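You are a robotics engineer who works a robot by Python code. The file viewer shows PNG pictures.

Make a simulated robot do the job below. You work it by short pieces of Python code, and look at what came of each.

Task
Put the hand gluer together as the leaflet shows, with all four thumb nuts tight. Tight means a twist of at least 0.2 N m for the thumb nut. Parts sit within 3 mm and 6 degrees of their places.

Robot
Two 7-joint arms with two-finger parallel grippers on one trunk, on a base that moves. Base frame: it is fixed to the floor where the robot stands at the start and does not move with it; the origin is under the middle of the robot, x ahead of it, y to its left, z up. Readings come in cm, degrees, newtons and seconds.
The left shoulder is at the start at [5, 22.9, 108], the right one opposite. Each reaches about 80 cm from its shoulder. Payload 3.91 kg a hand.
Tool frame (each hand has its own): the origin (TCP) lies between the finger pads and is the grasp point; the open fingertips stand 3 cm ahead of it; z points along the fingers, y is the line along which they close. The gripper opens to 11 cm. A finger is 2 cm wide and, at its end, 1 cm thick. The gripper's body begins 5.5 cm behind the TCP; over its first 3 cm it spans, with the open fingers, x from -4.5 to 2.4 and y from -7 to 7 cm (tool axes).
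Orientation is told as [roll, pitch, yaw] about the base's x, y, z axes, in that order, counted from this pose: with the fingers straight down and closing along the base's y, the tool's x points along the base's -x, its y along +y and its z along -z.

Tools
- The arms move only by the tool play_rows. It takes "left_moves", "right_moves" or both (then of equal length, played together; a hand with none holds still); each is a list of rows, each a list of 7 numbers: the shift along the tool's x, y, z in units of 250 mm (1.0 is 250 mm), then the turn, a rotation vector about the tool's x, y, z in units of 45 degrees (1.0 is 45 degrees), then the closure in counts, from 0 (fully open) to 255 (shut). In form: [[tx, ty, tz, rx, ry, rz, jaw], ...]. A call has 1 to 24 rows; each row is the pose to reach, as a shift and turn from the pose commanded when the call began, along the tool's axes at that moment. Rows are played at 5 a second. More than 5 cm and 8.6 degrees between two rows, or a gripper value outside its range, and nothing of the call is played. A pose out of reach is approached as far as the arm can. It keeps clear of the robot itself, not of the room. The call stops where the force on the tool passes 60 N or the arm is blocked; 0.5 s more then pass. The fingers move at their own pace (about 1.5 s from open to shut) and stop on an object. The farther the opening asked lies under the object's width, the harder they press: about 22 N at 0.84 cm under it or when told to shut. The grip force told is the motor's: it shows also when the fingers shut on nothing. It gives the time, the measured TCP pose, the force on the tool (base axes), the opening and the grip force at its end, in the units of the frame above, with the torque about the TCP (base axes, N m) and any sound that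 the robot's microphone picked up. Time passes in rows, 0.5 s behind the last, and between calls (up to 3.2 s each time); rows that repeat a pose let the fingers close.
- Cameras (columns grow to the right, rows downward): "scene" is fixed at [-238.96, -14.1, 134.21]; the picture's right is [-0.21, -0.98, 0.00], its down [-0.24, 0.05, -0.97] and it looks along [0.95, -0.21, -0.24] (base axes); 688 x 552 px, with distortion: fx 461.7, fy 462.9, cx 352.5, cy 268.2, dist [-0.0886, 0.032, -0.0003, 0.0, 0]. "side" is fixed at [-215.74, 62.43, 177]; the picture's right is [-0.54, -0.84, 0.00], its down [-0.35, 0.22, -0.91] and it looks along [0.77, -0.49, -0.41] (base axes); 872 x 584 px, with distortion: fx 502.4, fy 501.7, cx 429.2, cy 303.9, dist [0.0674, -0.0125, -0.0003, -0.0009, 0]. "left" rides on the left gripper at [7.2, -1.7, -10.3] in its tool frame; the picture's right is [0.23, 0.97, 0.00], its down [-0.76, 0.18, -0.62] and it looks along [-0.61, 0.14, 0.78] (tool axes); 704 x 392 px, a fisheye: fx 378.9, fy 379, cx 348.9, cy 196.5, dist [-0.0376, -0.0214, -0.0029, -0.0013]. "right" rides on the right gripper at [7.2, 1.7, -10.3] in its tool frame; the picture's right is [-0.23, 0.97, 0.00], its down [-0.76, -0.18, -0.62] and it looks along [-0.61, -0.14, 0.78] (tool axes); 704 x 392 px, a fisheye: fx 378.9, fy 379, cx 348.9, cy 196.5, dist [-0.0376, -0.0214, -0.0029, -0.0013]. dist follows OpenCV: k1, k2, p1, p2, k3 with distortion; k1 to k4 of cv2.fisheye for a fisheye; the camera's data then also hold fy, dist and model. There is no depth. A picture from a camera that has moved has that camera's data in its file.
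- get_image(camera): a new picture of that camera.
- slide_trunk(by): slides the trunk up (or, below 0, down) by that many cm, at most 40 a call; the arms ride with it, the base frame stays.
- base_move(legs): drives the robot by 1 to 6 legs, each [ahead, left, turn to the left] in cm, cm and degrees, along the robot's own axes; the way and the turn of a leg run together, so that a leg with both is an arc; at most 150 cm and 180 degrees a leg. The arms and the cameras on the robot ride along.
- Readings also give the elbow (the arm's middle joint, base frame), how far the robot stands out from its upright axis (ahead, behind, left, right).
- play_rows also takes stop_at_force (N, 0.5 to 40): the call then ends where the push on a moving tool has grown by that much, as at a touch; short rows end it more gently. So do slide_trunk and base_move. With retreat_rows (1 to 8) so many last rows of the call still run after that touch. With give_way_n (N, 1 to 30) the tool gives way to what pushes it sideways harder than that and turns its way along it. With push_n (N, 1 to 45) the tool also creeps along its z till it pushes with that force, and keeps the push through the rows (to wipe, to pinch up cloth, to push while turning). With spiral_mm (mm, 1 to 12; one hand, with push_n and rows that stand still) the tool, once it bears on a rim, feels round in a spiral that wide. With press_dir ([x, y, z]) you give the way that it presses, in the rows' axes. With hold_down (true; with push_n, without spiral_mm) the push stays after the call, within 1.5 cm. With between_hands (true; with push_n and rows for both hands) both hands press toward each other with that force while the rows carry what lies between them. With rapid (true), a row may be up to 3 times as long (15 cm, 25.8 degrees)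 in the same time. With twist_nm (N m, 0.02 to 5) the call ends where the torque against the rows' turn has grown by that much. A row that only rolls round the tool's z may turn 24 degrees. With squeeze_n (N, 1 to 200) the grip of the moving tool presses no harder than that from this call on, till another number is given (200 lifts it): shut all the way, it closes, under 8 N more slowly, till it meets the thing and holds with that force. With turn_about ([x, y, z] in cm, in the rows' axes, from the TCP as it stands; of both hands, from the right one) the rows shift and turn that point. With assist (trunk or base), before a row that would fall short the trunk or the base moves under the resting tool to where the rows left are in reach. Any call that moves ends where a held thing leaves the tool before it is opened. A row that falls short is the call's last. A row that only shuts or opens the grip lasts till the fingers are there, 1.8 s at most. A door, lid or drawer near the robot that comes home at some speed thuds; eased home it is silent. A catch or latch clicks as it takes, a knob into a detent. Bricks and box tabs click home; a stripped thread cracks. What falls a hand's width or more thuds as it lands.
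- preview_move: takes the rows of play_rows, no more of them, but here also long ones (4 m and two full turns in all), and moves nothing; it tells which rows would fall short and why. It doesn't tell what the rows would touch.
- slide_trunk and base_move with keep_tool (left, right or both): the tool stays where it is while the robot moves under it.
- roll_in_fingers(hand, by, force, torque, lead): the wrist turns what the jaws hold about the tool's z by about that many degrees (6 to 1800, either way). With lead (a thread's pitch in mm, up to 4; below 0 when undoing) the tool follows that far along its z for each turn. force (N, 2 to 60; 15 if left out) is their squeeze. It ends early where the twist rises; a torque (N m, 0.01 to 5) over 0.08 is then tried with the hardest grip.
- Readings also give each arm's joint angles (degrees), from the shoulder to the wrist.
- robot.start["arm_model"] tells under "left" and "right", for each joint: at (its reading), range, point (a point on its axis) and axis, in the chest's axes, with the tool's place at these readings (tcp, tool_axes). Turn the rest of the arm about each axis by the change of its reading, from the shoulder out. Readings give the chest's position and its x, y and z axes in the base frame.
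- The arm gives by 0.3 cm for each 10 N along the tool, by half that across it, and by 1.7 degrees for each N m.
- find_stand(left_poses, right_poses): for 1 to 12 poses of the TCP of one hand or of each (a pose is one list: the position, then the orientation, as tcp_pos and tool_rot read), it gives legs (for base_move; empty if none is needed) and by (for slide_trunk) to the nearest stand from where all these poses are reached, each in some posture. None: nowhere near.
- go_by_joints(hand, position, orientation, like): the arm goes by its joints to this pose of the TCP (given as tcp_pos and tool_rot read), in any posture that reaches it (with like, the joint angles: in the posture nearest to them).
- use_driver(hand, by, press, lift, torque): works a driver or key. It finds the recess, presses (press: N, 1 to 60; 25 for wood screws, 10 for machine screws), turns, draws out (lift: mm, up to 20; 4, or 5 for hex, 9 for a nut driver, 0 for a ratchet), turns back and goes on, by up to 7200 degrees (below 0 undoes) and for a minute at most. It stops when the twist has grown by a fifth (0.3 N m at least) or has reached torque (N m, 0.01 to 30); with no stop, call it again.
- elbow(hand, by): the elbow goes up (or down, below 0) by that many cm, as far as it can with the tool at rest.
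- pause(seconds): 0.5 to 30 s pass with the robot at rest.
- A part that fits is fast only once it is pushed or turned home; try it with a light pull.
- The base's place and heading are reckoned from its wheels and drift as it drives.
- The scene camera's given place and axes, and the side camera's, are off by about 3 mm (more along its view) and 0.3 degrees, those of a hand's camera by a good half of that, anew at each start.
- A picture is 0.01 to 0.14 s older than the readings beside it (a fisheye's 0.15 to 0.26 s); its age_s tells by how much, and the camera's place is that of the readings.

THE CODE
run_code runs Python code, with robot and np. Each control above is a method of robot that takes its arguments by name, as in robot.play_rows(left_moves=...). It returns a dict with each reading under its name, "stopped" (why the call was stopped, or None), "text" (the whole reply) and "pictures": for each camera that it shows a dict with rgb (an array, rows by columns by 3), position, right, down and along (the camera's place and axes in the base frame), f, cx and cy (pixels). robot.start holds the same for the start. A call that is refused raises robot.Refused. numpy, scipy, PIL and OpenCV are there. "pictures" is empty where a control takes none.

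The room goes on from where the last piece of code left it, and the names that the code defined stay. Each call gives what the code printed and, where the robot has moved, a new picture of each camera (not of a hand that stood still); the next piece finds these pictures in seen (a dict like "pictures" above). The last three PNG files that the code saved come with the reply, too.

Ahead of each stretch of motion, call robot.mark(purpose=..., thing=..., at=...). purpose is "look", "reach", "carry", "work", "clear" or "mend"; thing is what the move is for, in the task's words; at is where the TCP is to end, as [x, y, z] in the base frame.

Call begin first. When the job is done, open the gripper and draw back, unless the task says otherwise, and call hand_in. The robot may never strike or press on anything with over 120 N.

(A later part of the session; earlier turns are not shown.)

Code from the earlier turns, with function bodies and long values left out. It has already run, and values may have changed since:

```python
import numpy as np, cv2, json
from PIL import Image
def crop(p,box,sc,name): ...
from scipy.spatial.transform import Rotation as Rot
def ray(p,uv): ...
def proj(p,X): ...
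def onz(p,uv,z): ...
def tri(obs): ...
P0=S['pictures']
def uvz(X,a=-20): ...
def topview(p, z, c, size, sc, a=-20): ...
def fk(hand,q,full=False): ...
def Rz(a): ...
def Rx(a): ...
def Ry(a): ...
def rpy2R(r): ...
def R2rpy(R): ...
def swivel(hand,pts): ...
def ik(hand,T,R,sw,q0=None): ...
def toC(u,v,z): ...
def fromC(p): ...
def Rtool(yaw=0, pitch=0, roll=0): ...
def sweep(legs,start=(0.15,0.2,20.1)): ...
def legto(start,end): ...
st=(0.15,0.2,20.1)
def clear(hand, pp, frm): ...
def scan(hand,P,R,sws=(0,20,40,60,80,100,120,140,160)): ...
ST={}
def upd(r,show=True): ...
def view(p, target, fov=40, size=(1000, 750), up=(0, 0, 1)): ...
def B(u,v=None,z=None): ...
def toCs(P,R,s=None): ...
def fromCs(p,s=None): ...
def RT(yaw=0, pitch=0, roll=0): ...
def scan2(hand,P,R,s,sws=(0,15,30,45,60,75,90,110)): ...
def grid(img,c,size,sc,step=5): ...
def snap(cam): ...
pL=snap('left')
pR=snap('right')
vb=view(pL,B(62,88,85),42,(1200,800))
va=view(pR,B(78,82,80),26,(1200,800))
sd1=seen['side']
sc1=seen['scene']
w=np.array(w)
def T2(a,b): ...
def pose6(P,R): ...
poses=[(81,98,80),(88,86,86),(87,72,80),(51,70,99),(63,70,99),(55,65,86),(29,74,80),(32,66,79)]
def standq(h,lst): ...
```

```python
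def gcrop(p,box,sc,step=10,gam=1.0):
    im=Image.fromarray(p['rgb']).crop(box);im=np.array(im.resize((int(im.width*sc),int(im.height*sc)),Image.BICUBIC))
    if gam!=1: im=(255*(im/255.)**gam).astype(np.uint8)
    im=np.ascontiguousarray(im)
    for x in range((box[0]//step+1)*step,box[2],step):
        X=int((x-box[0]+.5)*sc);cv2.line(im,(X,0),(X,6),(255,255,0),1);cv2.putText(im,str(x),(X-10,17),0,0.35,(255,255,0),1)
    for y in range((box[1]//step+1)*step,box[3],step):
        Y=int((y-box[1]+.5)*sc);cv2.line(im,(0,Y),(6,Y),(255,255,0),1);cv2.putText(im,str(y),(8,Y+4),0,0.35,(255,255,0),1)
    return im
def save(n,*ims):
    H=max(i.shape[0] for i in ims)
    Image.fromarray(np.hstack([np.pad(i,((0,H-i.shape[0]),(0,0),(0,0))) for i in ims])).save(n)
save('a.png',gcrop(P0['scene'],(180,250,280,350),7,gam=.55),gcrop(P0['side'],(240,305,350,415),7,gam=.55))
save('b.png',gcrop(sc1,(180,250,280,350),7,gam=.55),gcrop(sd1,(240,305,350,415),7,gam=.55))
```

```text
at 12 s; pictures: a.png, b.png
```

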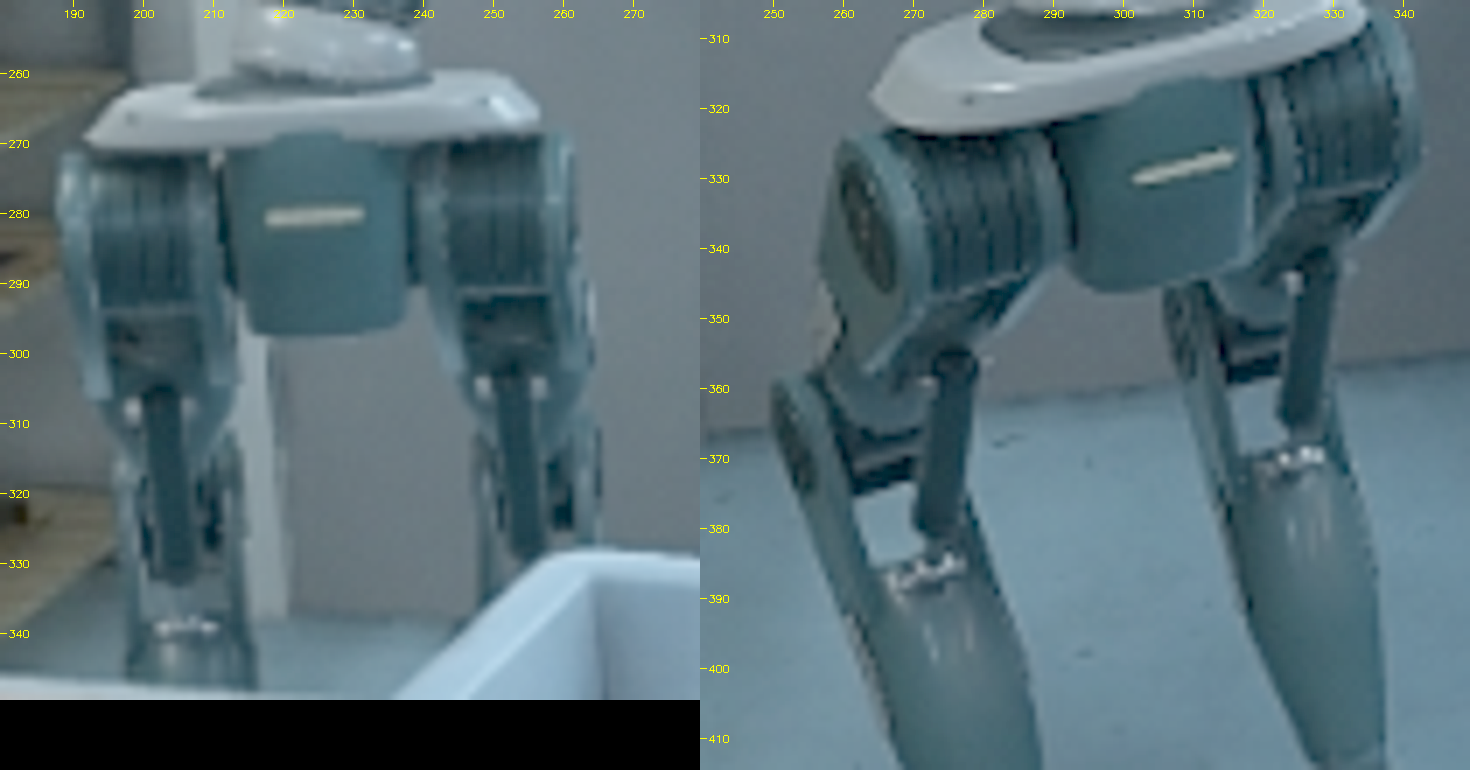

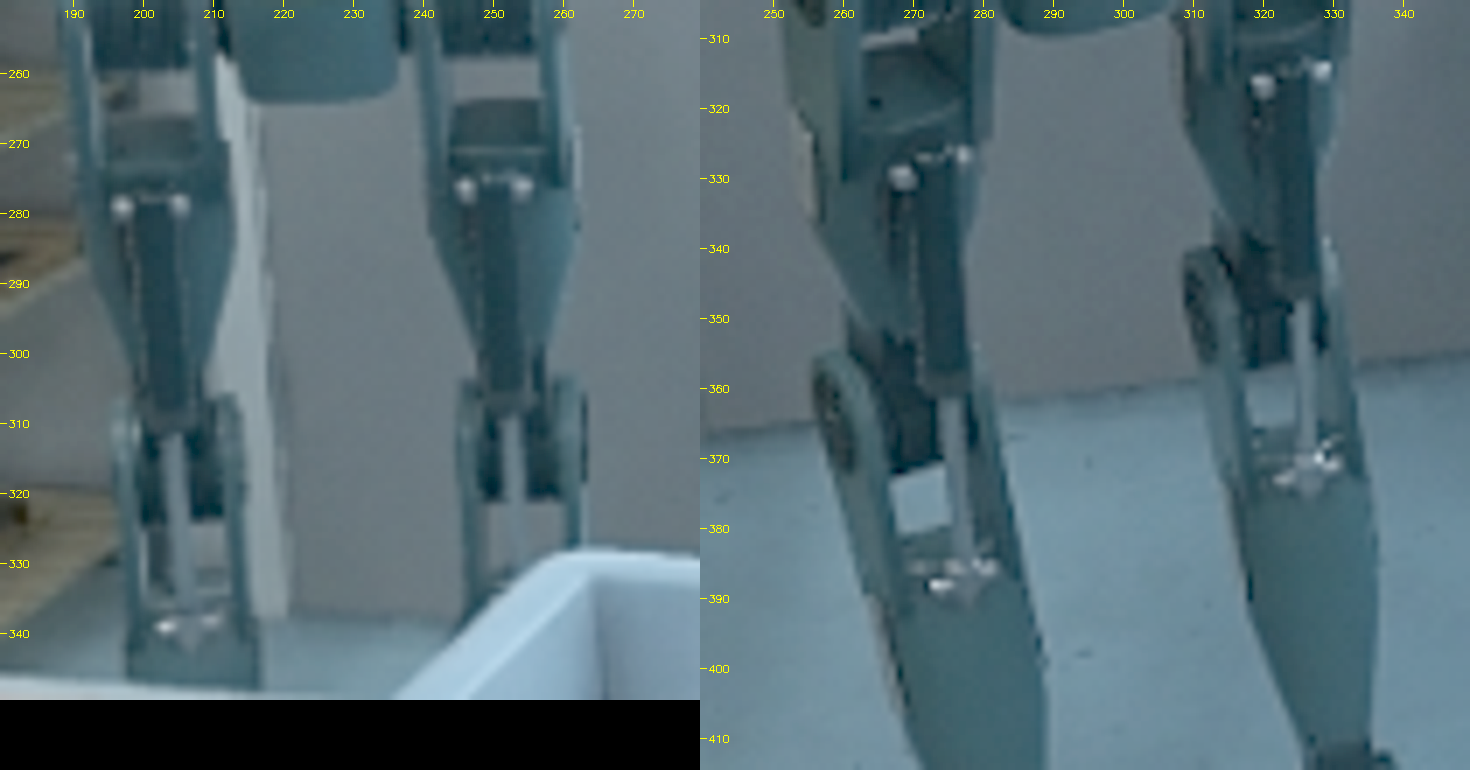

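```python
print('108 Lknee',tri([(P0['scene'],(196.5,321.5)),(P0['side'],(253,367.5))]),'Rknee in',tri([(P0['scene'],(247.5,319)),(P0['side'],(308,353))]))
print('127 Lknee',tri([(sc1,(195.8,315)),(sd1,(259,364.5))]),tri([(sc1,(245.3,312.5)),(sd1,(311,351.5))]))
print('108 hip',tri([(P0['scene'],(188,282)),(P0['side'],(263.5,337.5))]))
def scanq(hand,P,R,s,sws=(15,40,65,90)):
    out=[];q=None;T,Rc=toCs(P,R,s)
    for sw in sws:
        best=None
        for q0 in([q] if q is not None else [])+[[30,25,0,70,0,-90,0],[0,60,30,70,30,-80,0],[-10,100,10,110,100,-80,30]]:
            qq,e,ss,pp=ik(hand,T,Rc,sw,q0)
            if e<0.1 and abs(ss-sw)<2: best=(qq,pp);q=qq;break
        out.append(' '*15+'.'+' '*16 if best is None else '%3.0f'%clear(hand,best[1],lambda p:fromCs(p,s))+'['+' '.join('%3d'%x for x in best[0])+']')
    return ' '.join(out)
for s in(dict(u=49,v=28,h=30,z=127),dict(u=49,v=28,h=30,z=112)):
    print(s)
    for P,R in[((27,68,79),RT()),((31,82,79),RT()),((43,70,79),RT()),((76,71,79),RT(-30)),((87,70,80),RT(-30)),((90,88,86),RT(-30)),((82,96,80),RT(-30,15)),((83,105,80),RT(-30,30)),((57,70,80),RT()),((57,65,86),RT()),((51,70,98),RT()),((63,70,98),RT())]:
        print(str(P).ljust(14),scanq('left',P,R,s))
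```

```text
108 Lknee (array([13.82, 19.52, 43.66]), [array([ 0., -0.]), array([-0.,  0.])]) Rknee in (array([13.61, -8.54, 43.17]), [array([ 0. , -0.1]), array([-0.,  0.])])
127 Lknee (array([ 3.47, 18.4 , 50.72]), [array([-0.3,  0.6]), array([ 0.3, -0.7])]) (array([ 3.82, -7.42, 49.9 ]), [array([-0.6,  1. ]), array([ 0.5, -1.2])])
108 hip (array([-14.66,  18.37,  73.75]), [array([-0.6,  1. ]), array([ 0.5, -1.3])])
{'u': 49, 'v': 28, 'h': 30, 'z': 127}
(27, 68, 79)     4[ -9 -17  88 112   9 -95 -27]   4[-30 -13  68 112  23 -89  -7]   4[-48  -2  51 112  35 -78  11]   4[-62  11  38 112  43 -65  28]
(31, 82, 79)     8[ -9   5  69  94  11 -96  -7]   6[-26  14  54  94  29 -89   9]   2[-40  26  42  94  44 -78  24]  -2[-53  40  32  94  57 -64  37]
(43, 70, 79)    19[-23 -10  43 117   8 -93  16]  14[-35   5  29 117  21 -87  37]   8[-44  25  18 117  31 -78  56]   0[-50  45   8 117  38 -65  75]
(76, 71, 79)    12[ 15   9 -10  79  12 -93  38]  12[ 21  24 -31  79  31 -87  53]  12[ 34  35 -57  79  48 -77  66]  12[ 53  40 -89  79  64 -63  75]
(87, 70, 80)     1[ 36   2 -18  51  13 -85  43]   1[ 41  11 -42  51  34 -81  53]   1[ 50  18 -67  51  55 -73  61]   1[ 61  19 -93  51  75 -63  66]
(90, 88, 86)                  .                                .                                .                                .                
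(82, 96, 80)                  .                                .                                .                                .                
(83, 105, 80)                 .                                .                                .                                .                
(57, 70, 80)    19[-15   6  13 112   9 -97  50]   9[-18  26   0 112  25 -91  70]   5[-14  47 -17 112  37 -80  88]   8[  5  64 -48 112  46 -66 104]
(57, 65, 86)    18[-20   8   6 127  10 -108  60]   8[-20  30  -5 127  26 -100  82]   5[-13  52 -21 127  38 -88 101]   9[ 16  69 -59 127  46 -72 118]
(51, 70, 98)                  .                                .                  -1[-34  51  24 141  58 -104  88]  -1[-59  72  37 141  66 -82  99]
(63, 70, 98)                  .                                .                  12[ 14  58 -23 127  61 -103 104]  13[ 56  73 -74 127  72 -82 113]
{'u': 49, 'v': 28, 'h': 30, 'z': 112}
(27, 68, 79)                  .                   4[-36  -6  78 135  38 -114   2]   4[-57   0  67 135  51 -99  19]                .                
(31, 82, 79)                  .                   4[-30  21  65 114  40 -113  17]  -0[-50  31  60 114  57 -97  32]  -3[106 138 -120 114  70 -78  41]
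(43, 70, 79)                  .                  12[-35  13  41 140  35 -114  46]   5[-51  31  38 140  48 -99  64]  -1[109 130 -138 140  55 -80  78]
(76, 71, 79)                  .                  12[ 28  29 -27 100  40 -110  61]  12[ 43  43 -53 100  59 -95  73]  12[ 70  50 -89 100  74 -77  81]
(87, 70, 80)     1[ 40   4 -17  74  15 -112  46]   1[ 47  17 -38  74  40 -104  60]   1[ 59  27 -63  74  61 -92  70]   1[ 76  30 -91  74  80 -78  75]
(90, 88, 86)                  .                                .                                .                                .                
(82, 96, 80)     8[ 51  19  -2  46  10 -84  18]   8[ 54  29 -27  46  31 -81  27]   8[ 61  36 -54  46  53 -74  35]   8[ 73  40 -84  46  74 -65  39]
(83, 105, 80)    9[ 66  22  -6  15   8 -53  12]   9[ 67  25 -31  15  30 -52  16]   9[ 69  27 -57  15  53 -49  19]   9[ 73  28 -83  15  77 -46  21]
(57, 70, 80)                  .                                .                   5[-13  56  -2 132  54 -100  96]   6[  1  78 -26 132  64 -80 108]
(57, 65, 86)                  .                                .                                .                                .                
(51, 70, 98)                  .                                .                                .                                .                
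(63, 70, 98)                  .                                .                  15[ 48  66 -31 130  90 -114 116]  12[108  75 -99 130  99 -93 114]
at 12 s; pictures: none, as the robot has not moved
```

```python
def clear(hand,pp,frm):
    P=[frm(p) for p in (pp[1],pp[3],pp[5])];m=1e9
    for k,(a,b) in enumerate(((P[0],P[1]),(P[1],P[2]))):
        for t in np.linspace(0,1,12):
            x,y,z=a+(b-a)*t;te=t if k==0 else 1-t;r=7 if te>0.85 else 5
            m=min(m,np.hypot(max(82.8-x,0),max(y-49.5,0))-r,94-x-r,np.hypot(max(x-17,0),max(68-y,0))-r)
    return m
def RV(az,tv=0,tu=0):
    # az: yaw as in RT; tv: fingers lean toward +v; tu: fingers lean toward +u
    return Ry(-tu)@Rx(tv)@RT(az)
print(RV(0,30,0)[:,2],RV(0,0,30)[:,2],RT(-90)[:,0])
for s0 in(dict(u=24.5,v=28,h=118),):
  for z,lst in((127,[((27,68,79),RV(0)),((31,82,79),RV(0)),((76,71,79),RV(0)),((57,70,80),RV(-90)),((57,65,86),RV(-90)),((51,70,97),RV(0)),((51,70,97),RV(-90)),((63,70,97),RV(0)),((63,70,97),RV(-90)),((63,70,97),RV(90))]),
               (112,[((27,68,79),RV(0)),((77,80,79),RV(-90)),((87,70,80),RV(-90)),((87,70,92),RV(-90)),((57,70,80),RV(-90)),((51,70,97),RV(0)),((63,70,97),RV(0)),((63,70,97),RV(-90)),((87,82,78),RV(-90,10,0)),((80,89.5,78),RV(-90,15,0))]),
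               (102,[((91,88,85),RV(-90,10,25)),((82,96,80),RV(-90,35,0)),((83,105,80),RV(-90,55,8))])):
    s=dict(s0,z=z);print(s)
    for P,R in lst: print(str(P).ljust(14),scanq('right',P,R,s,(40,65,90,110)))
```

```text
[ 0.    0.5  -0.87] [ 0.5   0.   -0.87] [-1.  0.  0.]
{'u': 24.5, 'v': 28, 'h': 118, 'z': 127}
(27, 68, 79)     5[  4  29 -32 102  27 -90  62]   5[ 21  42 -58 102  40 -78  78]   5[ 48  47 -93 102  51 -64  93]   5[ 68  42 -121 102  58 -51 103]
(31, 82, 79)     9[ 17  27 -21  78  31 -87  40]   9[ 28  40 -46  78  49 -76  53]   9[ 47  47 -79  78  65 -63  62]   9[ 65  46 -109  78  78 -51  66]
(76, 71, 79)    12[-17  31  54  69  32 -85 -28]   9[-30  40  40  69  51 -75 -17]   6[-41  52  28  69  68 -63  -9]   4[-50  62  18  69  83 -51  -6]
(57, 70, 80)    19[-23  19  33 102  28 -91  91]  11[-33  36  22 102  42 -80 107]   6[-41  54  11 102  54 -65 121]   5[-45  70   2 102  61 -52 131]
(57, 65, 86)    19[-30  14  41 119  30 -101  91]  11[-44  31  33 119  44 -88 108]   5[-58  49  29 119  53 -71 123]   3[104 115 -146 119  58 -57 134]
(51, 70, 97)                  .                   7[-35  50  33 128  59 -102  39]   4[-63  68  45 128  70 -81  49]   5[ 62 104 -91 128  77 -63  54]
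(51, 70, 97)                  .                   7[-35  50  33 128  59 -102 129]   4[-63  68  45 128  70 -81 139]   5[ 62 104 -91 128  77 -63 144]
(63, 70, 97)                  .                   7[-45  43  53 116  61 -100  15]   3[107 124 -119 116  74 -80  23]   3[ 77 118 -105 116  83 -64  26]
(63, 70, 97)                  .                   7[-45  43  53 116  61 -100 105]   3[107 124 -119 116  74 -80 113]   3[ 77 118 -105 116  83 -64 116]
(63, 70, 97)                  .                   7[-45  43  53 116  61 -100 -74]                .                                .                
{'u': 24.5, 'v': 28, 'h': 118, 'z': 112}
(27, 68, 79)     5[ 13  33 -27 123  39 -114  71]   5[ 31  49 -51 123  55 -98  86]   5[ 66  56 -92 123  66 -78  97]   5[ 94  50 -125 123  73 -61 103]
(77, 80, 79)    10[-10  49  50  69  39 -102  69]   7[-28  59  44  69  60 -90  78]   4[-50  69  43  69  80 -77  83]                .                
(87, 70, 80)     2[-26  48  72  64  39 -101  51]   2[-45  52  66  64  61 -91  60]   1[-65  58  62  64  81 -78  64]                .                
(87, 70, 92)     2[-37  56  84  70  47 -114  56]   2[-61  57  85  70  68 -103  64]   1[ 91 121 -92  70  89 -89  66]   1[ 69 121 -90  70 105 -77  65]
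(57, 70, 80)                  .                   7[-41  44  42 121  57 -99 115]   3[-65  59  49 121  69 -79 125]   3[ 78 111 -109 121  76 -62 131]
(51, 70, 97)                  .                   5[-40  66  61 131  88 -114  51]   3[ 79 110 -73 132  97 -93  50]   5[ 42 119 -47 132 105 -74  46]
(63, 70, 97)                  .                   4[-57  56  81 119  83 -114  23]   2[ 83 124 -79 119  95 -93  23]   4[ 56 129 -67 119 105 -75  20]
(63, 70, 97)                  .                   4[-57  56  81 119  83 -114 113]   2[ 83 124 -79 119  95 -93 113]   4[ 56 129 -67 119 105 -75 110]
(87, 82, 78)     2[ -5  61  50  37  44 -82  50]   2[-17  66  38  37  67 -75  54]   2[-30  73  26  37  90 -67  56]   2[-40  79  16  37 110 -61  55]
(80, 89.5, 78)   9[  6  58  36  43  45 -78  61]   9[ -3  66  21  43  67 -70  66]   9[ -9  75   3  43  89 -61  68]   9[ -4  82 -19  43 108 -54  67]
{'u': 24.5, 'v': 28, 'h': 118, 'z': 102}
(91, 88, 85)     6[ 11  73  35  43  26 -85  56]   6[-11  80  35  43  48 -79  63]   6[ 90  93 -90  43  70 -71  68]   6[ 19  97 -38  43  88 -63  70]
(82, 96, 80)     7[  8  67  36  43  57 -70  59]   7[ -5  74  27  43  79 -61  63]   7[-27  83  25  43 102 -51  63]                .                
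(83, 105, 80)                 .                                .                                .                                .
at 12 s; pictures: none, as the robot has not moved
```

```python
from scipy.spatial.transform import Slerp
WF=dict(R=Rz(-20),t=np.zeros(3))     # room -> base frame
def W2B(p): return WF['R']@np.array(p,float)+WF['t']
def B2W(p): return WF['R'].T@(np.array(p,float)-WF['t'])
def cur(h='right'):
    return B2W(ST[h+'_tcp_pos']),WF['R'].T@rpy2R(ST[h+'_tool_rot'])
JAW={'left':0,'right':0}
def jaw(w): return float(np.clip(255*(1-w/11.0),0,255))
def plan(h,wps,v=4.0,w=7.5,blend=4.0,vend=None,minrows=2):
    """wps: list of (pos,R or None,jaw or None) in room frame -> list of (pos,R,jaw) per row"""
    p0,Rr=cur(h);Ps=[p0];Rs=[Rr];Js=[JAW[h]]
    for q in wps:
        Ps.append(np.array(q[0],float));Rs.append(q[1] if len(q)>1 and q[1] is not None else Rs[-1]);Js.append(q[2] if len(q)>2 and q[2] is not None else Js[-1])
    n=len(Ps)-1;Ps=np.array(Ps);sl=Slerp(range(n+1),Rot.from_matrix(Rs))
    tt=np.linspace(0,n,n*200+1)
    P=np.stack([np.interp(tt,range(n+1),Ps[:,k]) for k in range(3)],1)
    for i in range(1,n):
        la=np.linalg.norm(Ps[i]-Ps[i-1]);lb=np.linalg.norm(Ps[i+1]-Ps[i])
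        if min(la,lb)<1e-3: continue
        fa=min(blend/la,.5);fb=min(blend/lb,.5)
        a=Ps[i]+(Ps[i-1]-Ps[i])*fa;b=Ps[i]+(Ps[i+1]-Ps[i])*fb
        m=(tt>i-fa)&(tt<i+fb);s=np.where(tt[m]<i,(tt[m]-i+fa)/fa/2,.5+(tt[m]-i)/fb/2)[:,None]
        P[m]=(1-s)**2*a+2*s*(1-s)*Ps[i]+s**2*b
    RR=sl(tt);J=np.interp(tt,range(n+1),Js)
    dp=np.linalg.norm(np.diff(P,axis=0),axis=1);dr=np.degrees((RR[1:]*RR[:-1].inv()).magnitude())
    vv=np.full(len(dp),v)
    if vend is not None: vv[tt[1:]>n-1]=vend
    ds=np.maximum(np.maximum(dp/vv,dr/w),np.abs(np.diff(J))/45.)+1e-9;s=np.r_[0,np.cumsum(ds)];L=s[-1]
    N=max(minrows,int(np.ceil(L+2.0)));k=np.arange(1,N+1)
    wt=np.minimum(1,np.minimum((k-.3)/1.7,(N-k+.45)/2.2));sk=np.cumsum(wt)/wt.sum()*L
    tk=np.clip(np.interp(sk,s,tt),0,n)
    return [(np.array([np.interp(t,tt,P[:,c]) for c in range(3)]),sl(t).as_matrix(),float(np.interp(t,range(n+1),Js))) for t in tk]
def torows(h,pts):
    p0,Rr=cur(h)
    return [[*map(float,Rr.T@(p-p0)/25),*map(float,np.degrees(Rot.from_matrix(Rr.T@R).as_rotvec())/45),float(j)] for p,R,j in pts]
def brief(h='right',r=None):
    p,R=cur(h);e=R2rpy(Rz(-90)@R)
    print('t',ST['time'],'stop',ST['stopped'],'| p',np.round(p,2),'rpy',np.round(e,1),'F',np.round(WF['R'].T@ST[h+'_force'],1),'M',np.round(WF['R'].T@ST[h+'_moment'],2),'w',ST[h+'_width'],'g',ST[h+'_grip_force'])
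    print('   q',ST[h+'_joint angles'],'elbow',np.round(B2W(ST[h+'_elbow']),1),'chest z',ST['chest position'][2])
    if r is not None:
        known=('time','left_','right_','trunk travel','robot x','stands out','chest ')
        for l in r['text'].split('\n'):
            if not l.startswith(known) or 'mean force' in l and l.startswith(h): print('   >>',l)
def play(h,pts,**kw):
    while pts:
        n=len(pts) if len(pts)<=24 else int(np.ceil(len(pts)/np.ceil(len(pts)/24)))
        part,pts=pts[:n],pts[n:]
        r=upd(robot.play_rows(**{h+'_moves':torows(h,part)},**kw),False);JAW[h]=part[-1][2]
        brief(h,r)
        if r['stopped']: break
    return r
def go(wps,h='right',v=4.0,w=7.5,blend=4.0,vend=None,hold=0,**kw):
    pts=plan(h,wps,v,w,blend,vend);return play(h,pts+[pts[-1]]*hold,**kw)
def prev(wps,h='right',**k):
    pts=plan(h,wps,**k);st=int(np.ceil(len(pts)/24));pts=pts[::-1][::st][::-1]
    print(len(pts),'rows:',robot.preview_move(**{h+'_moves':torows(h,pts)})['text'])
def mark(purpose,thing,p): robot.mark(purpose=purpose,thing=thing,at=[round(float(x),1) for x in W2B(p)])
body=[]
T,R,pp,_=fk('right',ST['right_joint angles'],True);body+=[(pp[1],8),(pp[3],7),(pp[5],7),(T,8)]
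body+=[(np.array([26,27,0]),9),(np.array([5,48,0]),8),(np.array([0,0,0]),29.5)]
goal=(24.5,28,112)
for mid in(None,(12,4,75),(14,8,80)):
    L=[legto(st,goal)] if mid is None else [legto(st,mid),legto(mid,goal)]
    print(L,sweep(L))
prev([(B2W([27,26,98]),WF['R'].T@rpy2R([0,-20,0]))],'left')
```

```text
at 24.5 28.0 112.0
[[np.float64(39.4), np.float64(-12.2), 91.9]] [5.4 3.  5.9]
  at 12.0 4.0 75.0
  at 24.5 28.0 112.0
[[np.float64(11.2), np.float64(-6.4), 54.9], [np.float64(23.6), np.float64(-14.2), 37]] [10.6  3.   9.1]
  at 14.0 8.0 80.0
  at 24.5 28.0 112.0
[[np.float64(15.6), np.float64(-5.9), 59.9], [np.float64(19.0), np.float64(-12.7), 32]] [11.   3.   8.8]
8 rows: left hand would fall short: row 5, 6, 7, 8 (row 5: joint 4 at its end (1 is at the shoulder); short by 2.5 cm and 2.0 degrees; the last pose is in reach with the trunk moved by -30.0 cm; with assist the robot looks for a place from which the rows are in reach)
at 12 s; pictures: scene, side
```

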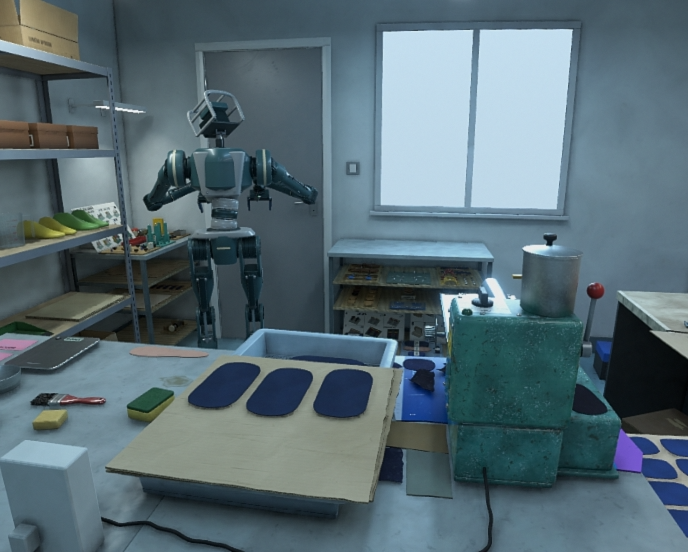

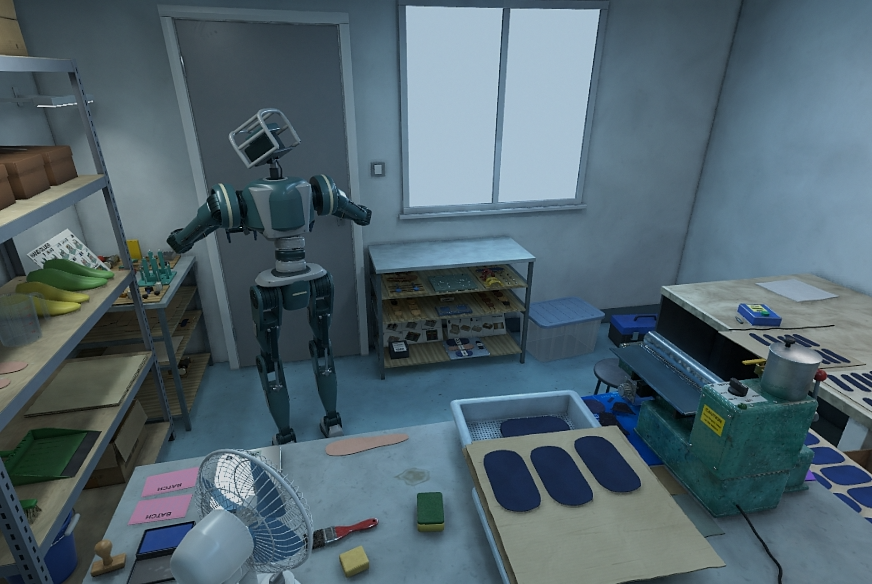

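```python
wp=[(B2W([25,29,78]),WF['R'].T@rpy2R([0,-15,0]))]
prev(wp,'left')
mark('clear','left hand to rest',wp[0][0])
go(wp,'left')
print(ST['stands out'])
mark('reach','hand gluer',(28,70,104))
r=upd(robot.base_move(legs=[[15.6,-5.9,59.9]]))
x,y,hd=ST['robot x, y, heading'];print(B2W([x,y,0]),hd+20)
```

```text
12 rows: every row is in reach
t 15.2 stop None | p [13.49 35.85 78.13] rpy [  0.2 -15.2 -70.2] F [-0.4  0.5  0.1] M [-0.01 -0.04  0.01] w 10.97 g 0.0
   q [9.7, 67.1, -70.8, 118.7, 15.3, -53.1, 72.9] elbow [ -9.7  50.2 113.3] chest z 126.97
   >> left joints allow a turn about the tool's z of: [280.0, -180.0]
[40.4, 29.5, 57.4, 53.1]
time: 18.3
left_tcp_pos: [2.75, 38.55, 78.1]
left_tool_rot: [0.3, -15.1, 59.5]
left_force: [0.0, -0.4, -0.1]
left_moment: [-0.03, -0.02, -0.03]
left_width: 10.97
left_grip_force: 0.0
left_joint angles: [9.7, 67.1, -70.8, 118.7, 15.4, -53.1, 72.9]
left_elbow: [-24.53, 34.8, 113.39]
right_tcp_pos: [51.02, 25.8, 104.08]
right_tool_rot: [0.2, -32.1, 59.8]
right_force: [0.1, 0.4, 1.0]
right_moment: [0.02, -0.02, -0.04]
right_width: 11.01
right_grip_force: 0.0
right_joint angles: [36.1, 51.3, -49.9, 140.9, 34.1, -97.6, 66.4]
right_elbow: [64.48, -5.07, 111.28]
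trunk travel left (down, up): [-49.0, 1.3]
robot x, y, heading: [15.37, 2.48, 60.0]
stands out: [40.4, 29.5, 57.4, 53.1]
chest position: [15.39, 2.49, 126.95]
chest axes: [[0.5033, 0.8641, 0.0004], [-0.8641, 0.5033, 0.0001], [-0.0001, -0.0004, 1.0]]
[13.59  7.59  0.  ] 80.0
at 18 s; pictures: scene, right, left, side
```

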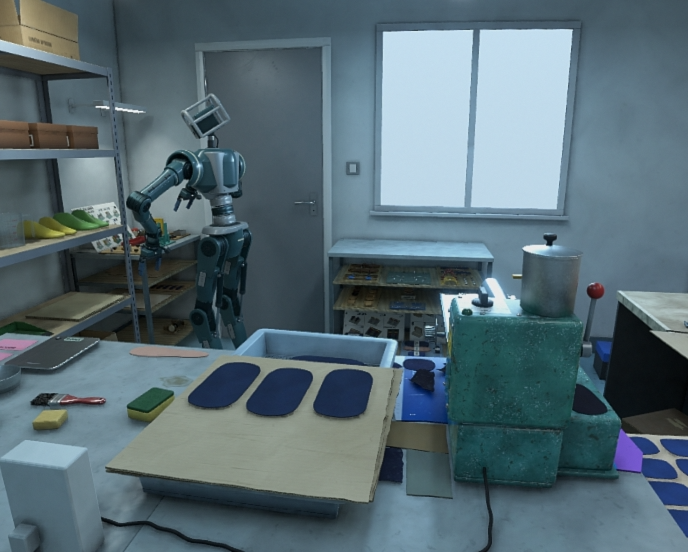

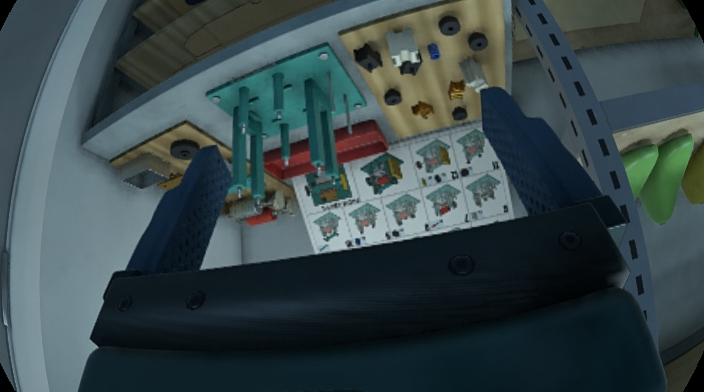

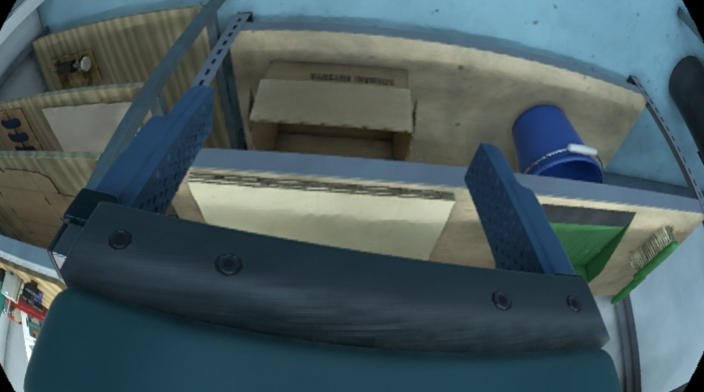

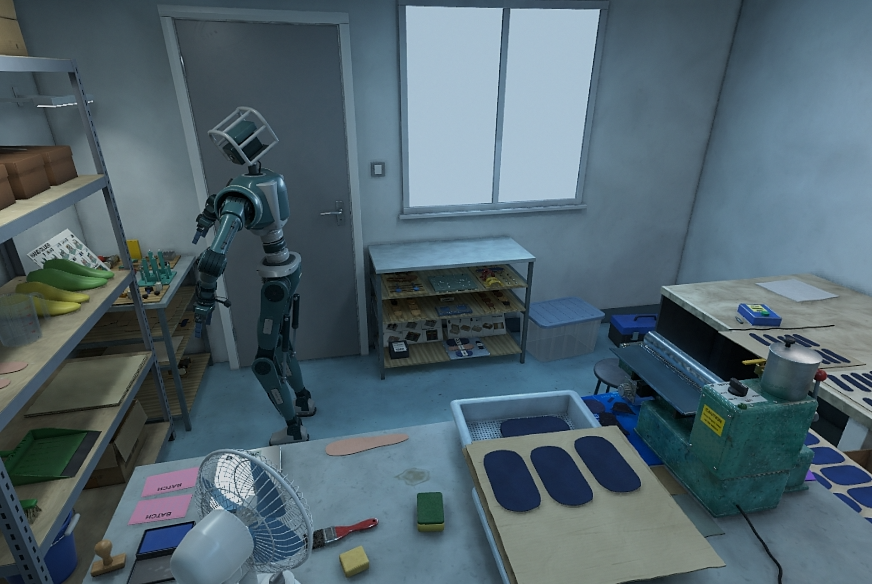

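```python
p2=seen['right']
c=(52,76);sz=(70,40)
save('a.png',np.vstack([grid(topview(p2,77,c,sz,14),c,sz,14),grid(topview(P0['right'],77,c,sz,14),c,sz,14)]))
def planeview(p,o,ex,ey,size,sc):
    # o: room point at image centre; ex: image right, ey: image up (room axes)
    n=(int(size[0]*sc),int(size[1]*sc))
    a,b=np.meshgrid((np.arange(n[0])-n[0]/2)/sc,-(np.arange(n[1])-n[1]/2)/sc)
    X=np.array(o,float)+a[...,None]*np.array(ex,float)+b[...,None]*np.array(ey,float)
    X=X.reshape(-1,3)@WF['R'].T+WF['t']
    m=proj(p,X).reshape(n[1],n[0],2).astype(np.float32)
    return cv2.remap(p['rgb'],m[...,0],m[...,1],cv2.INTER_LANCZOS4)
LEAF=dict(o=(46,100.5,89.5),ex=(1,0,0),ey=(0,0.5,0.866))
save('b.png',planeview(p2,size=(48,34),sc=26,**LEAF))
```

```text
at 18 s; pictures: a.png, b.png
```

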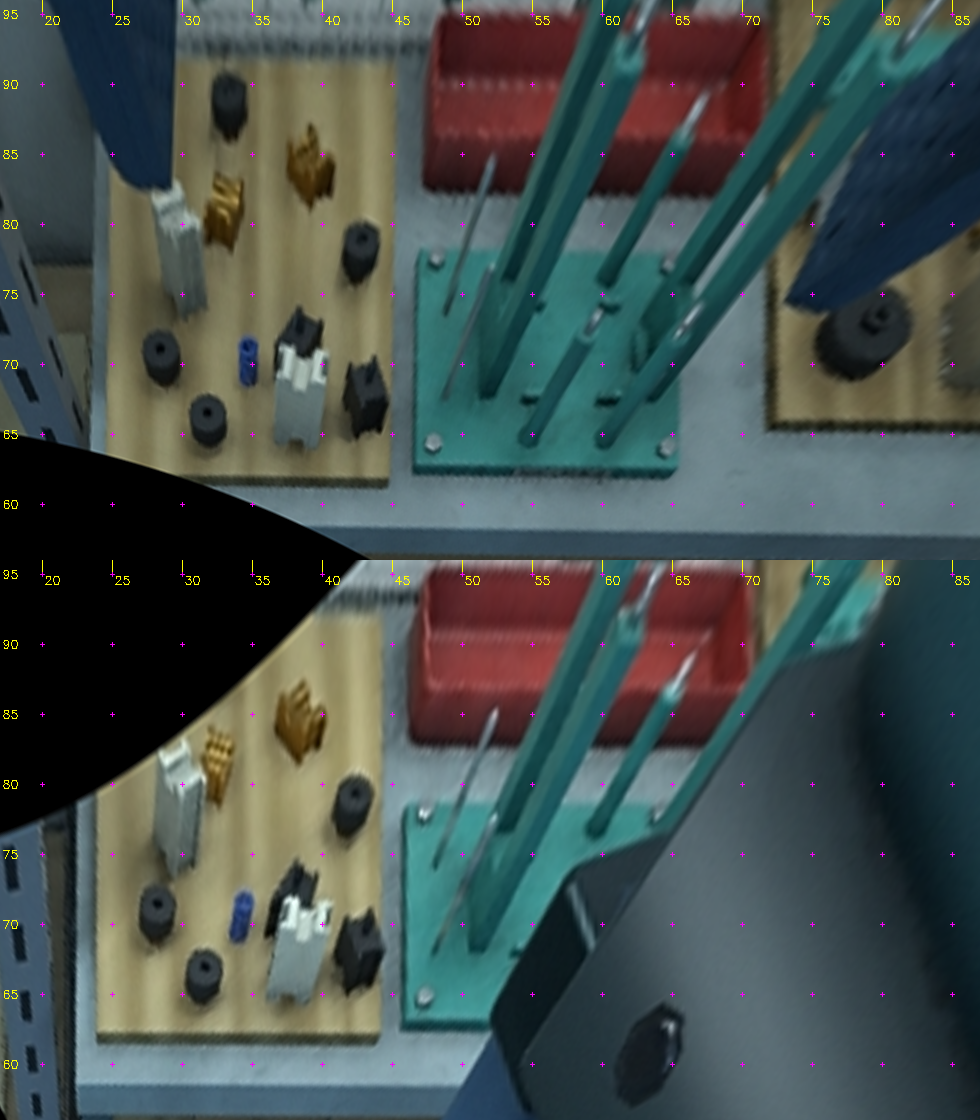

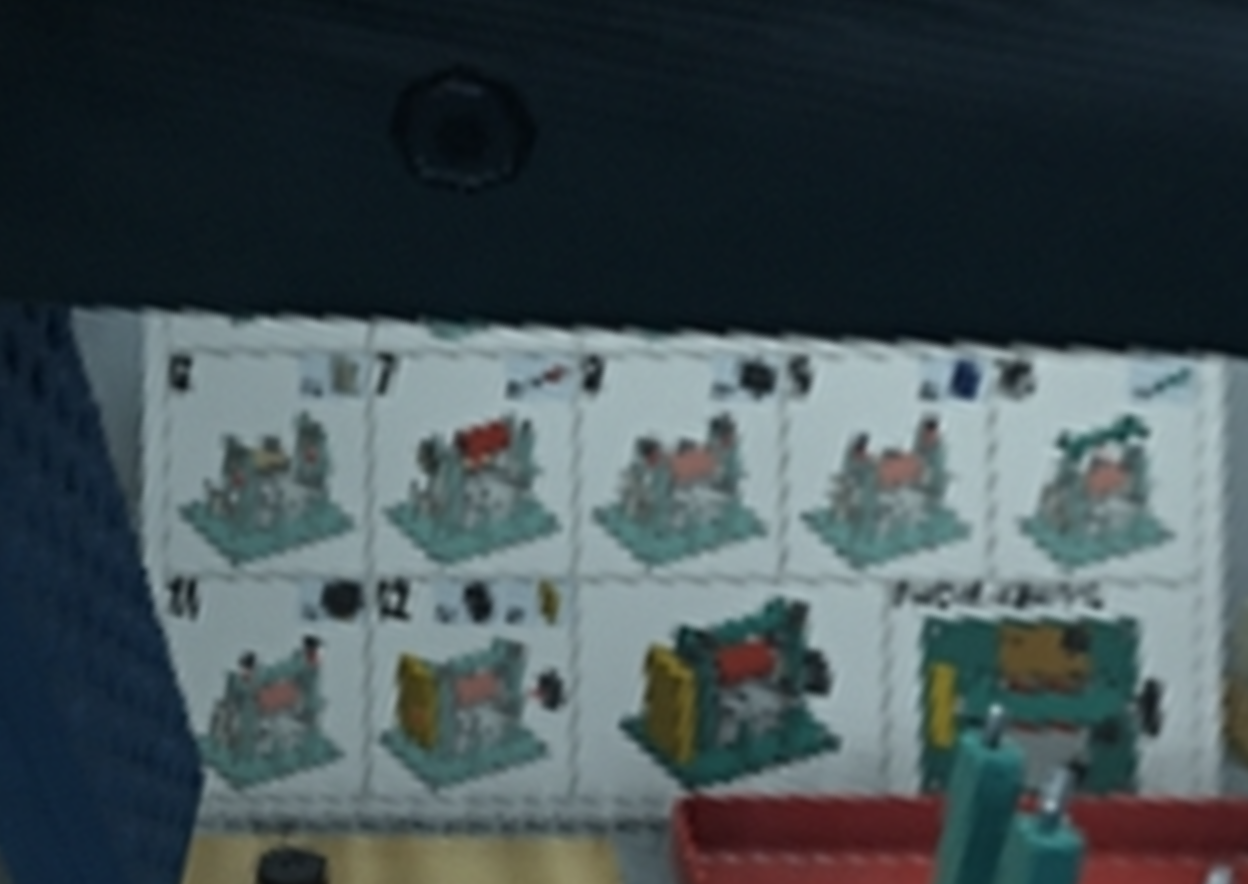

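```python
x,y,hd=ST['robot x, y, heading'];pw=B2W([x,y,0]);s_=(pw[0],pw[1],hd+20)
L=[[float(a) for a in legto(s_,(25,27.8,112))]];print(L,sweep(L,s_))
mark('reach','hand gluer',(28.5,70,104))
r=upd(robot.base_move(legs=L))
x,y,hd=ST['robot x, y, heading'];print(B2W([x,y,0]),hd+20);brief()
```

```text
at 25.0 27.8 112.0
[[19.2, -13.6, 32.0]] [11.   3.5 30.3]
time: 20.5
left_tcp_pos: [3.21, 41.93, 78.21]
left_tool_rot: [0.1, -15.1, 91.2]
left_force: [0.7, -0.4, -0.1]
left_moment: [0.01, 0.04, -0.02]
left_width: 10.97
left_grip_force: 0.0
left_joint angles: [9.7, 67.1, -70.8, 118.7, 15.4, -53.1, 72.9]
left_elbow: [-17.92, 24.25, 113.6]
right_tcp_pos: [50.98, 56.32, 104.04]
right_tool_rot: [0.2, -32.1, 91.4]
right_force: [0.4, 0.1, 0.5]
right_moment: [0.03, 0.0, 0.0]
right_width: 11.01
right_grip_force: 0.1
right_joint angles: [36.0, 51.4, -49.9, 140.9, 34.1, -97.6, 66.4]
right_elbow: [78.45, 37.2, 111.11]
trunk travel left (down, up): [-49.0, 1.3]
robot x, y, heading: [32.76, 17.84, 91.6]
stands out: [40.5, 29.5, 57.4, 53.1]
chest position: [32.8, 17.86, 127.03]
chest axes: [[-0.0278, 0.9996, -0.0002], [-0.9996, -0.0278, 0.0002], [0.0002, 0.0002, 1.0]]
[24.68 27.97  0.  ] 111.6
t 20.5 stop None | p [ 28.64  70.36 104.04] rpy [  0.2 -32.1  21.4] F [0.3 0.2 0.5] M [0.03 0.01 0.  ] w 11.01 g 0.1
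   q [36.0, 51.4, -49.9, 140.9, 34.1, -97.6, 66.4] elbow [ 61.   61.8 111.1] chest z 127.03
at 21 s; pictures: scene, right, left, side
```

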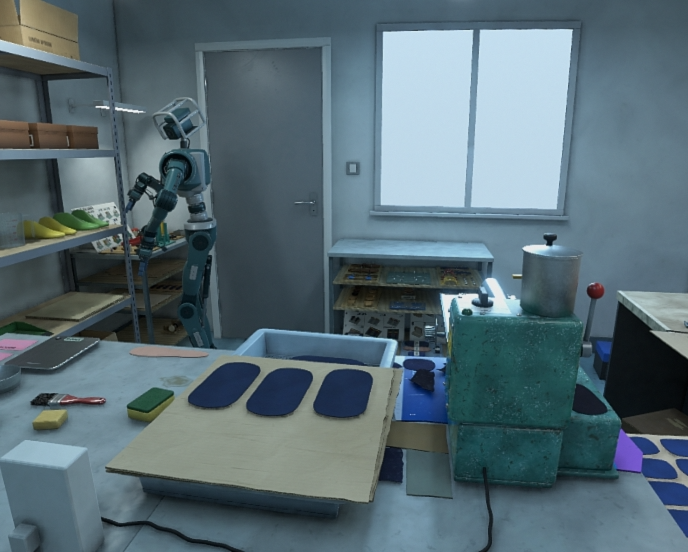

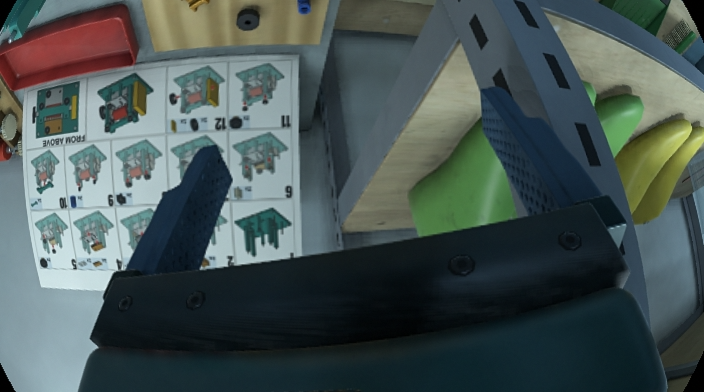

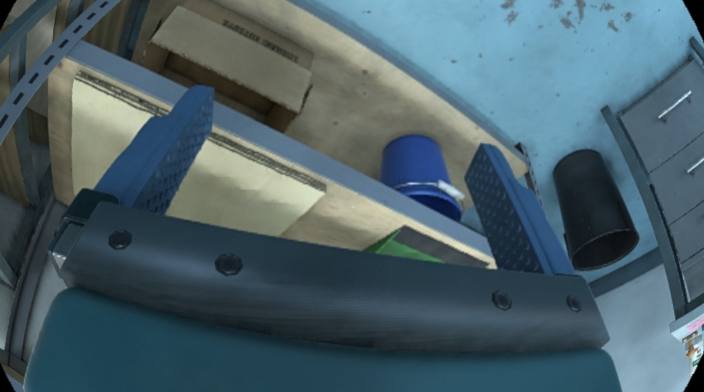

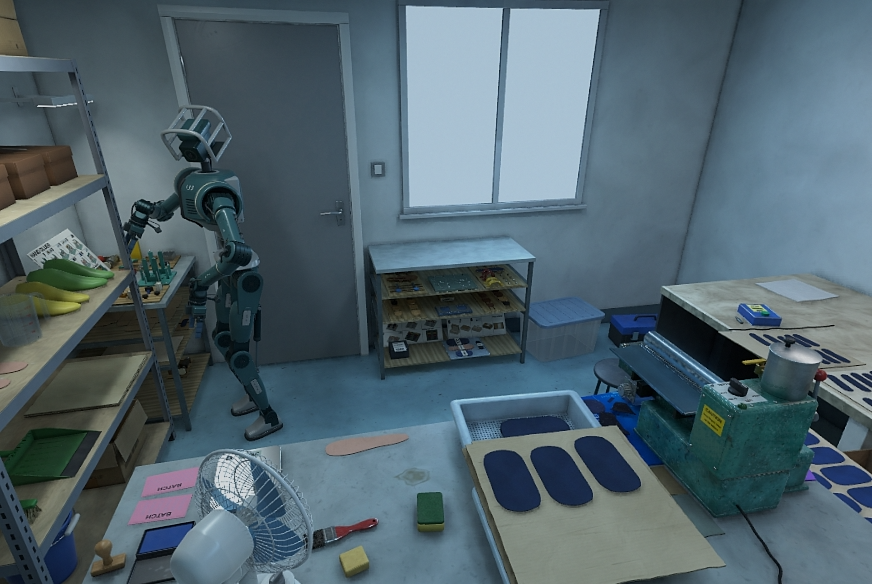

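```python
p3=seen['right']
save('b.png',planeview(p3,size=(48,34),sc=28,**LEAF))
# gripper mask of the right camera (open fingers)
MASK=np.zeros((392,704),np.uint8)
cv2.fillPoly(MASK,[np.array([(90,345),(104,296),(110,272),(128,268),(160,198),(180,183),(200,147),(218,143),(233,180),(200,268),(380,244),(527,214),(482,130),(480,88),(500,85),(526,115),(545,118),(605,193),(628,222),(632,272),(665,392),(78,392)])],1)
def camat(P,R,h='right'):
    p=dict(p3);Rb=WF['R']@R;Rt=rpy2R(ST0rot);M=Rb@Rt.T
    p['position']=W2B(P)+Rb@Rt.T@(p3['position']-ST0pos)
    for k in('right','down','along'): p[k]=M@p3[k]
    return p
ST0rot=list(ST['right_tool_rot']);ST0pos=np.array(ST['right_tcp_pos'])
def simview(P,R,polys,name=None):
    p=camat(P,R);im=np.zeros((392,704,3),np.uint8)+np.uint8(200);im[MASK>0]=60
    for poly in polys:
        poly=np.array(poly,float);pp=np.concatenate([np.linspace(poly[i],poly[(i+1)%len(poly)],12) for i in range(len(poly))])
        uv=proj(p,pp@WF['R'].T+WF['t']);uv=uv[uv[:,0]>-5000]
        cv2.polylines(im,[uv.astype(np.int32)],True,(255,0,0),1)
    return im
def leafpoly(a0,a1,b0,b1):
    o,ex,ey=[np.array(LEAF[k],float) for k in('o','ex','ey')]
    return [o+a*ex+b*ey for a,b in((a0,b0),(a1,b0),(a1,b1),(a0,b1))]
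polys=[leafpoly(-19,23,-14,-5),leafpoly(-19,23,-5,3.5),leafpoly(-19,23,3.5,12)]
ims=[simview(P,R,polys) for P,R in(((46,88,106),RT(0,32)),((46,92,106),RT(0,32)),((46,90,103),RT(0,38)),((46,86,100),RT(0,42)))]
save('a.png',np.vstack([np.hstack(ims[:2]),np.hstack(ims[2:])]))
```

```text
at 21 s; pictures: b.png, a.png
```

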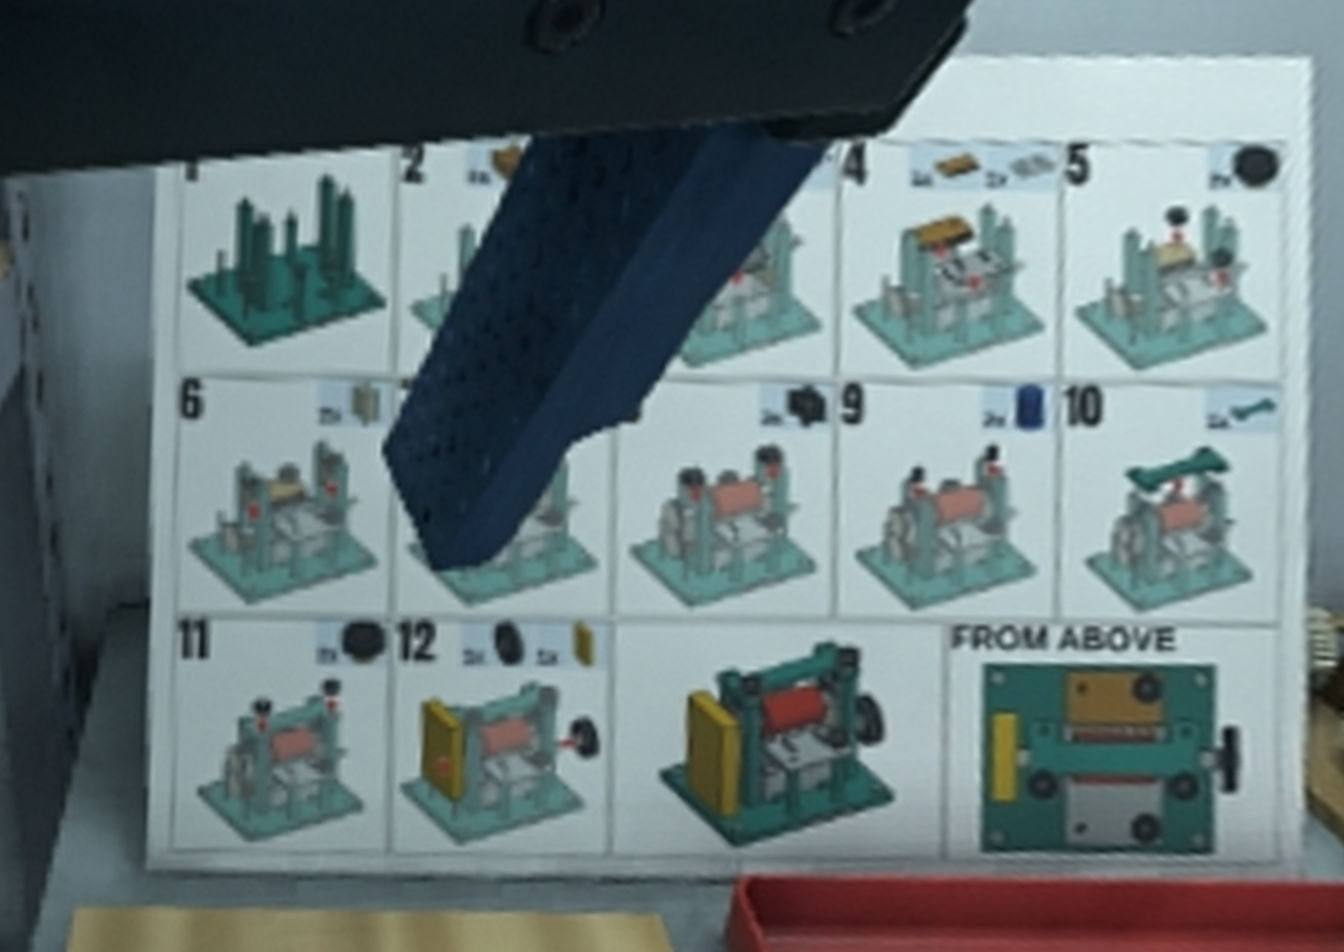

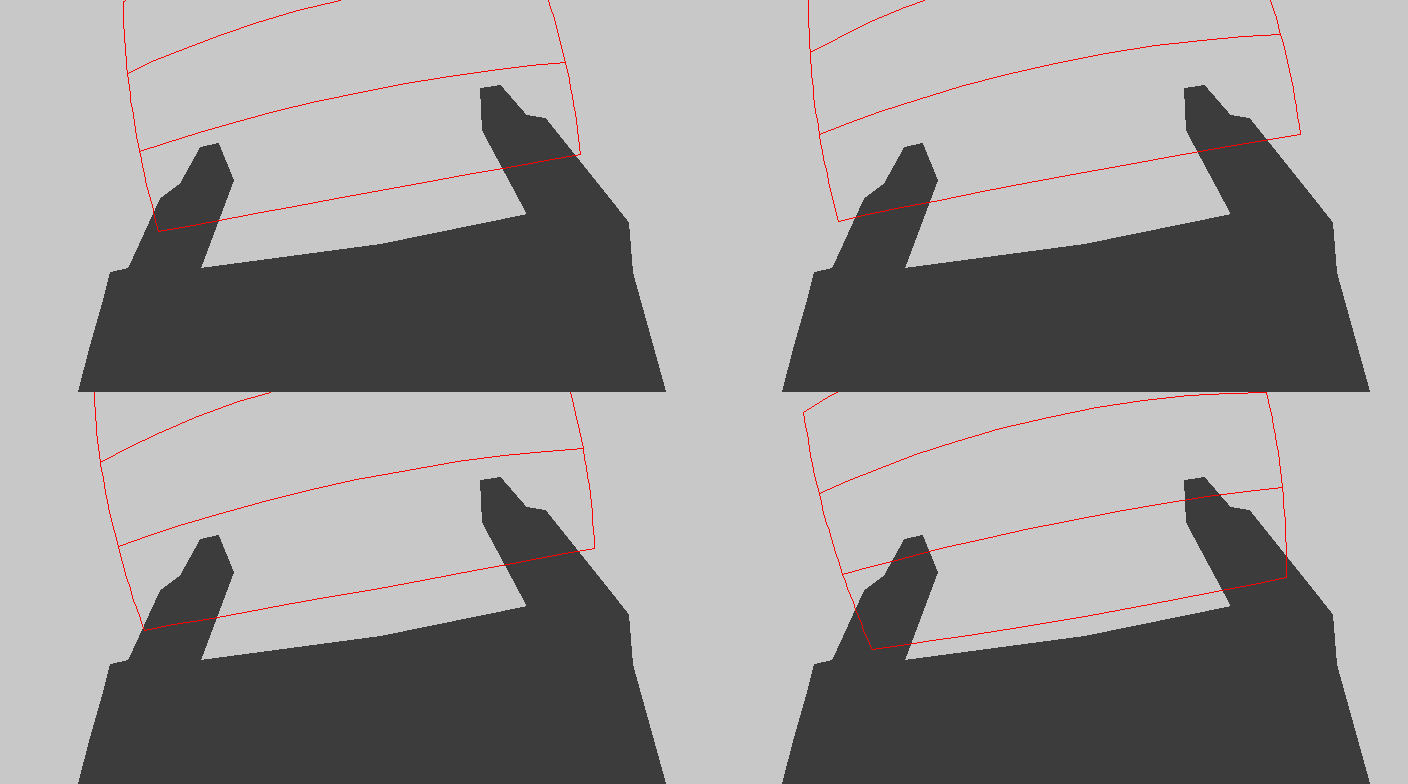

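```python
polys=[leafpoly(-17.5+7.8*i,-17.5+7.8*(i+1),b0,b1) for i in range(5) for b0,b1 in((-13.5,-5),(-5,3.5),(3.5,12))]
cands=(((42,96,100),RT(0,28)),((42,95,99),RT(0,26)),((43,94,101),RT(0,24)),((42,96,98),RT(0,30)))
ims=[simview(P,R,polys) for P,R in cands]
save('a.png',np.vstack([np.hstack(ims[:2]),np.hstack(ims[2:])]))
prev([cands[1]])
```

```text
10 rows: every row is in reach
at 21 s; pictures: scene, side, a.png
```

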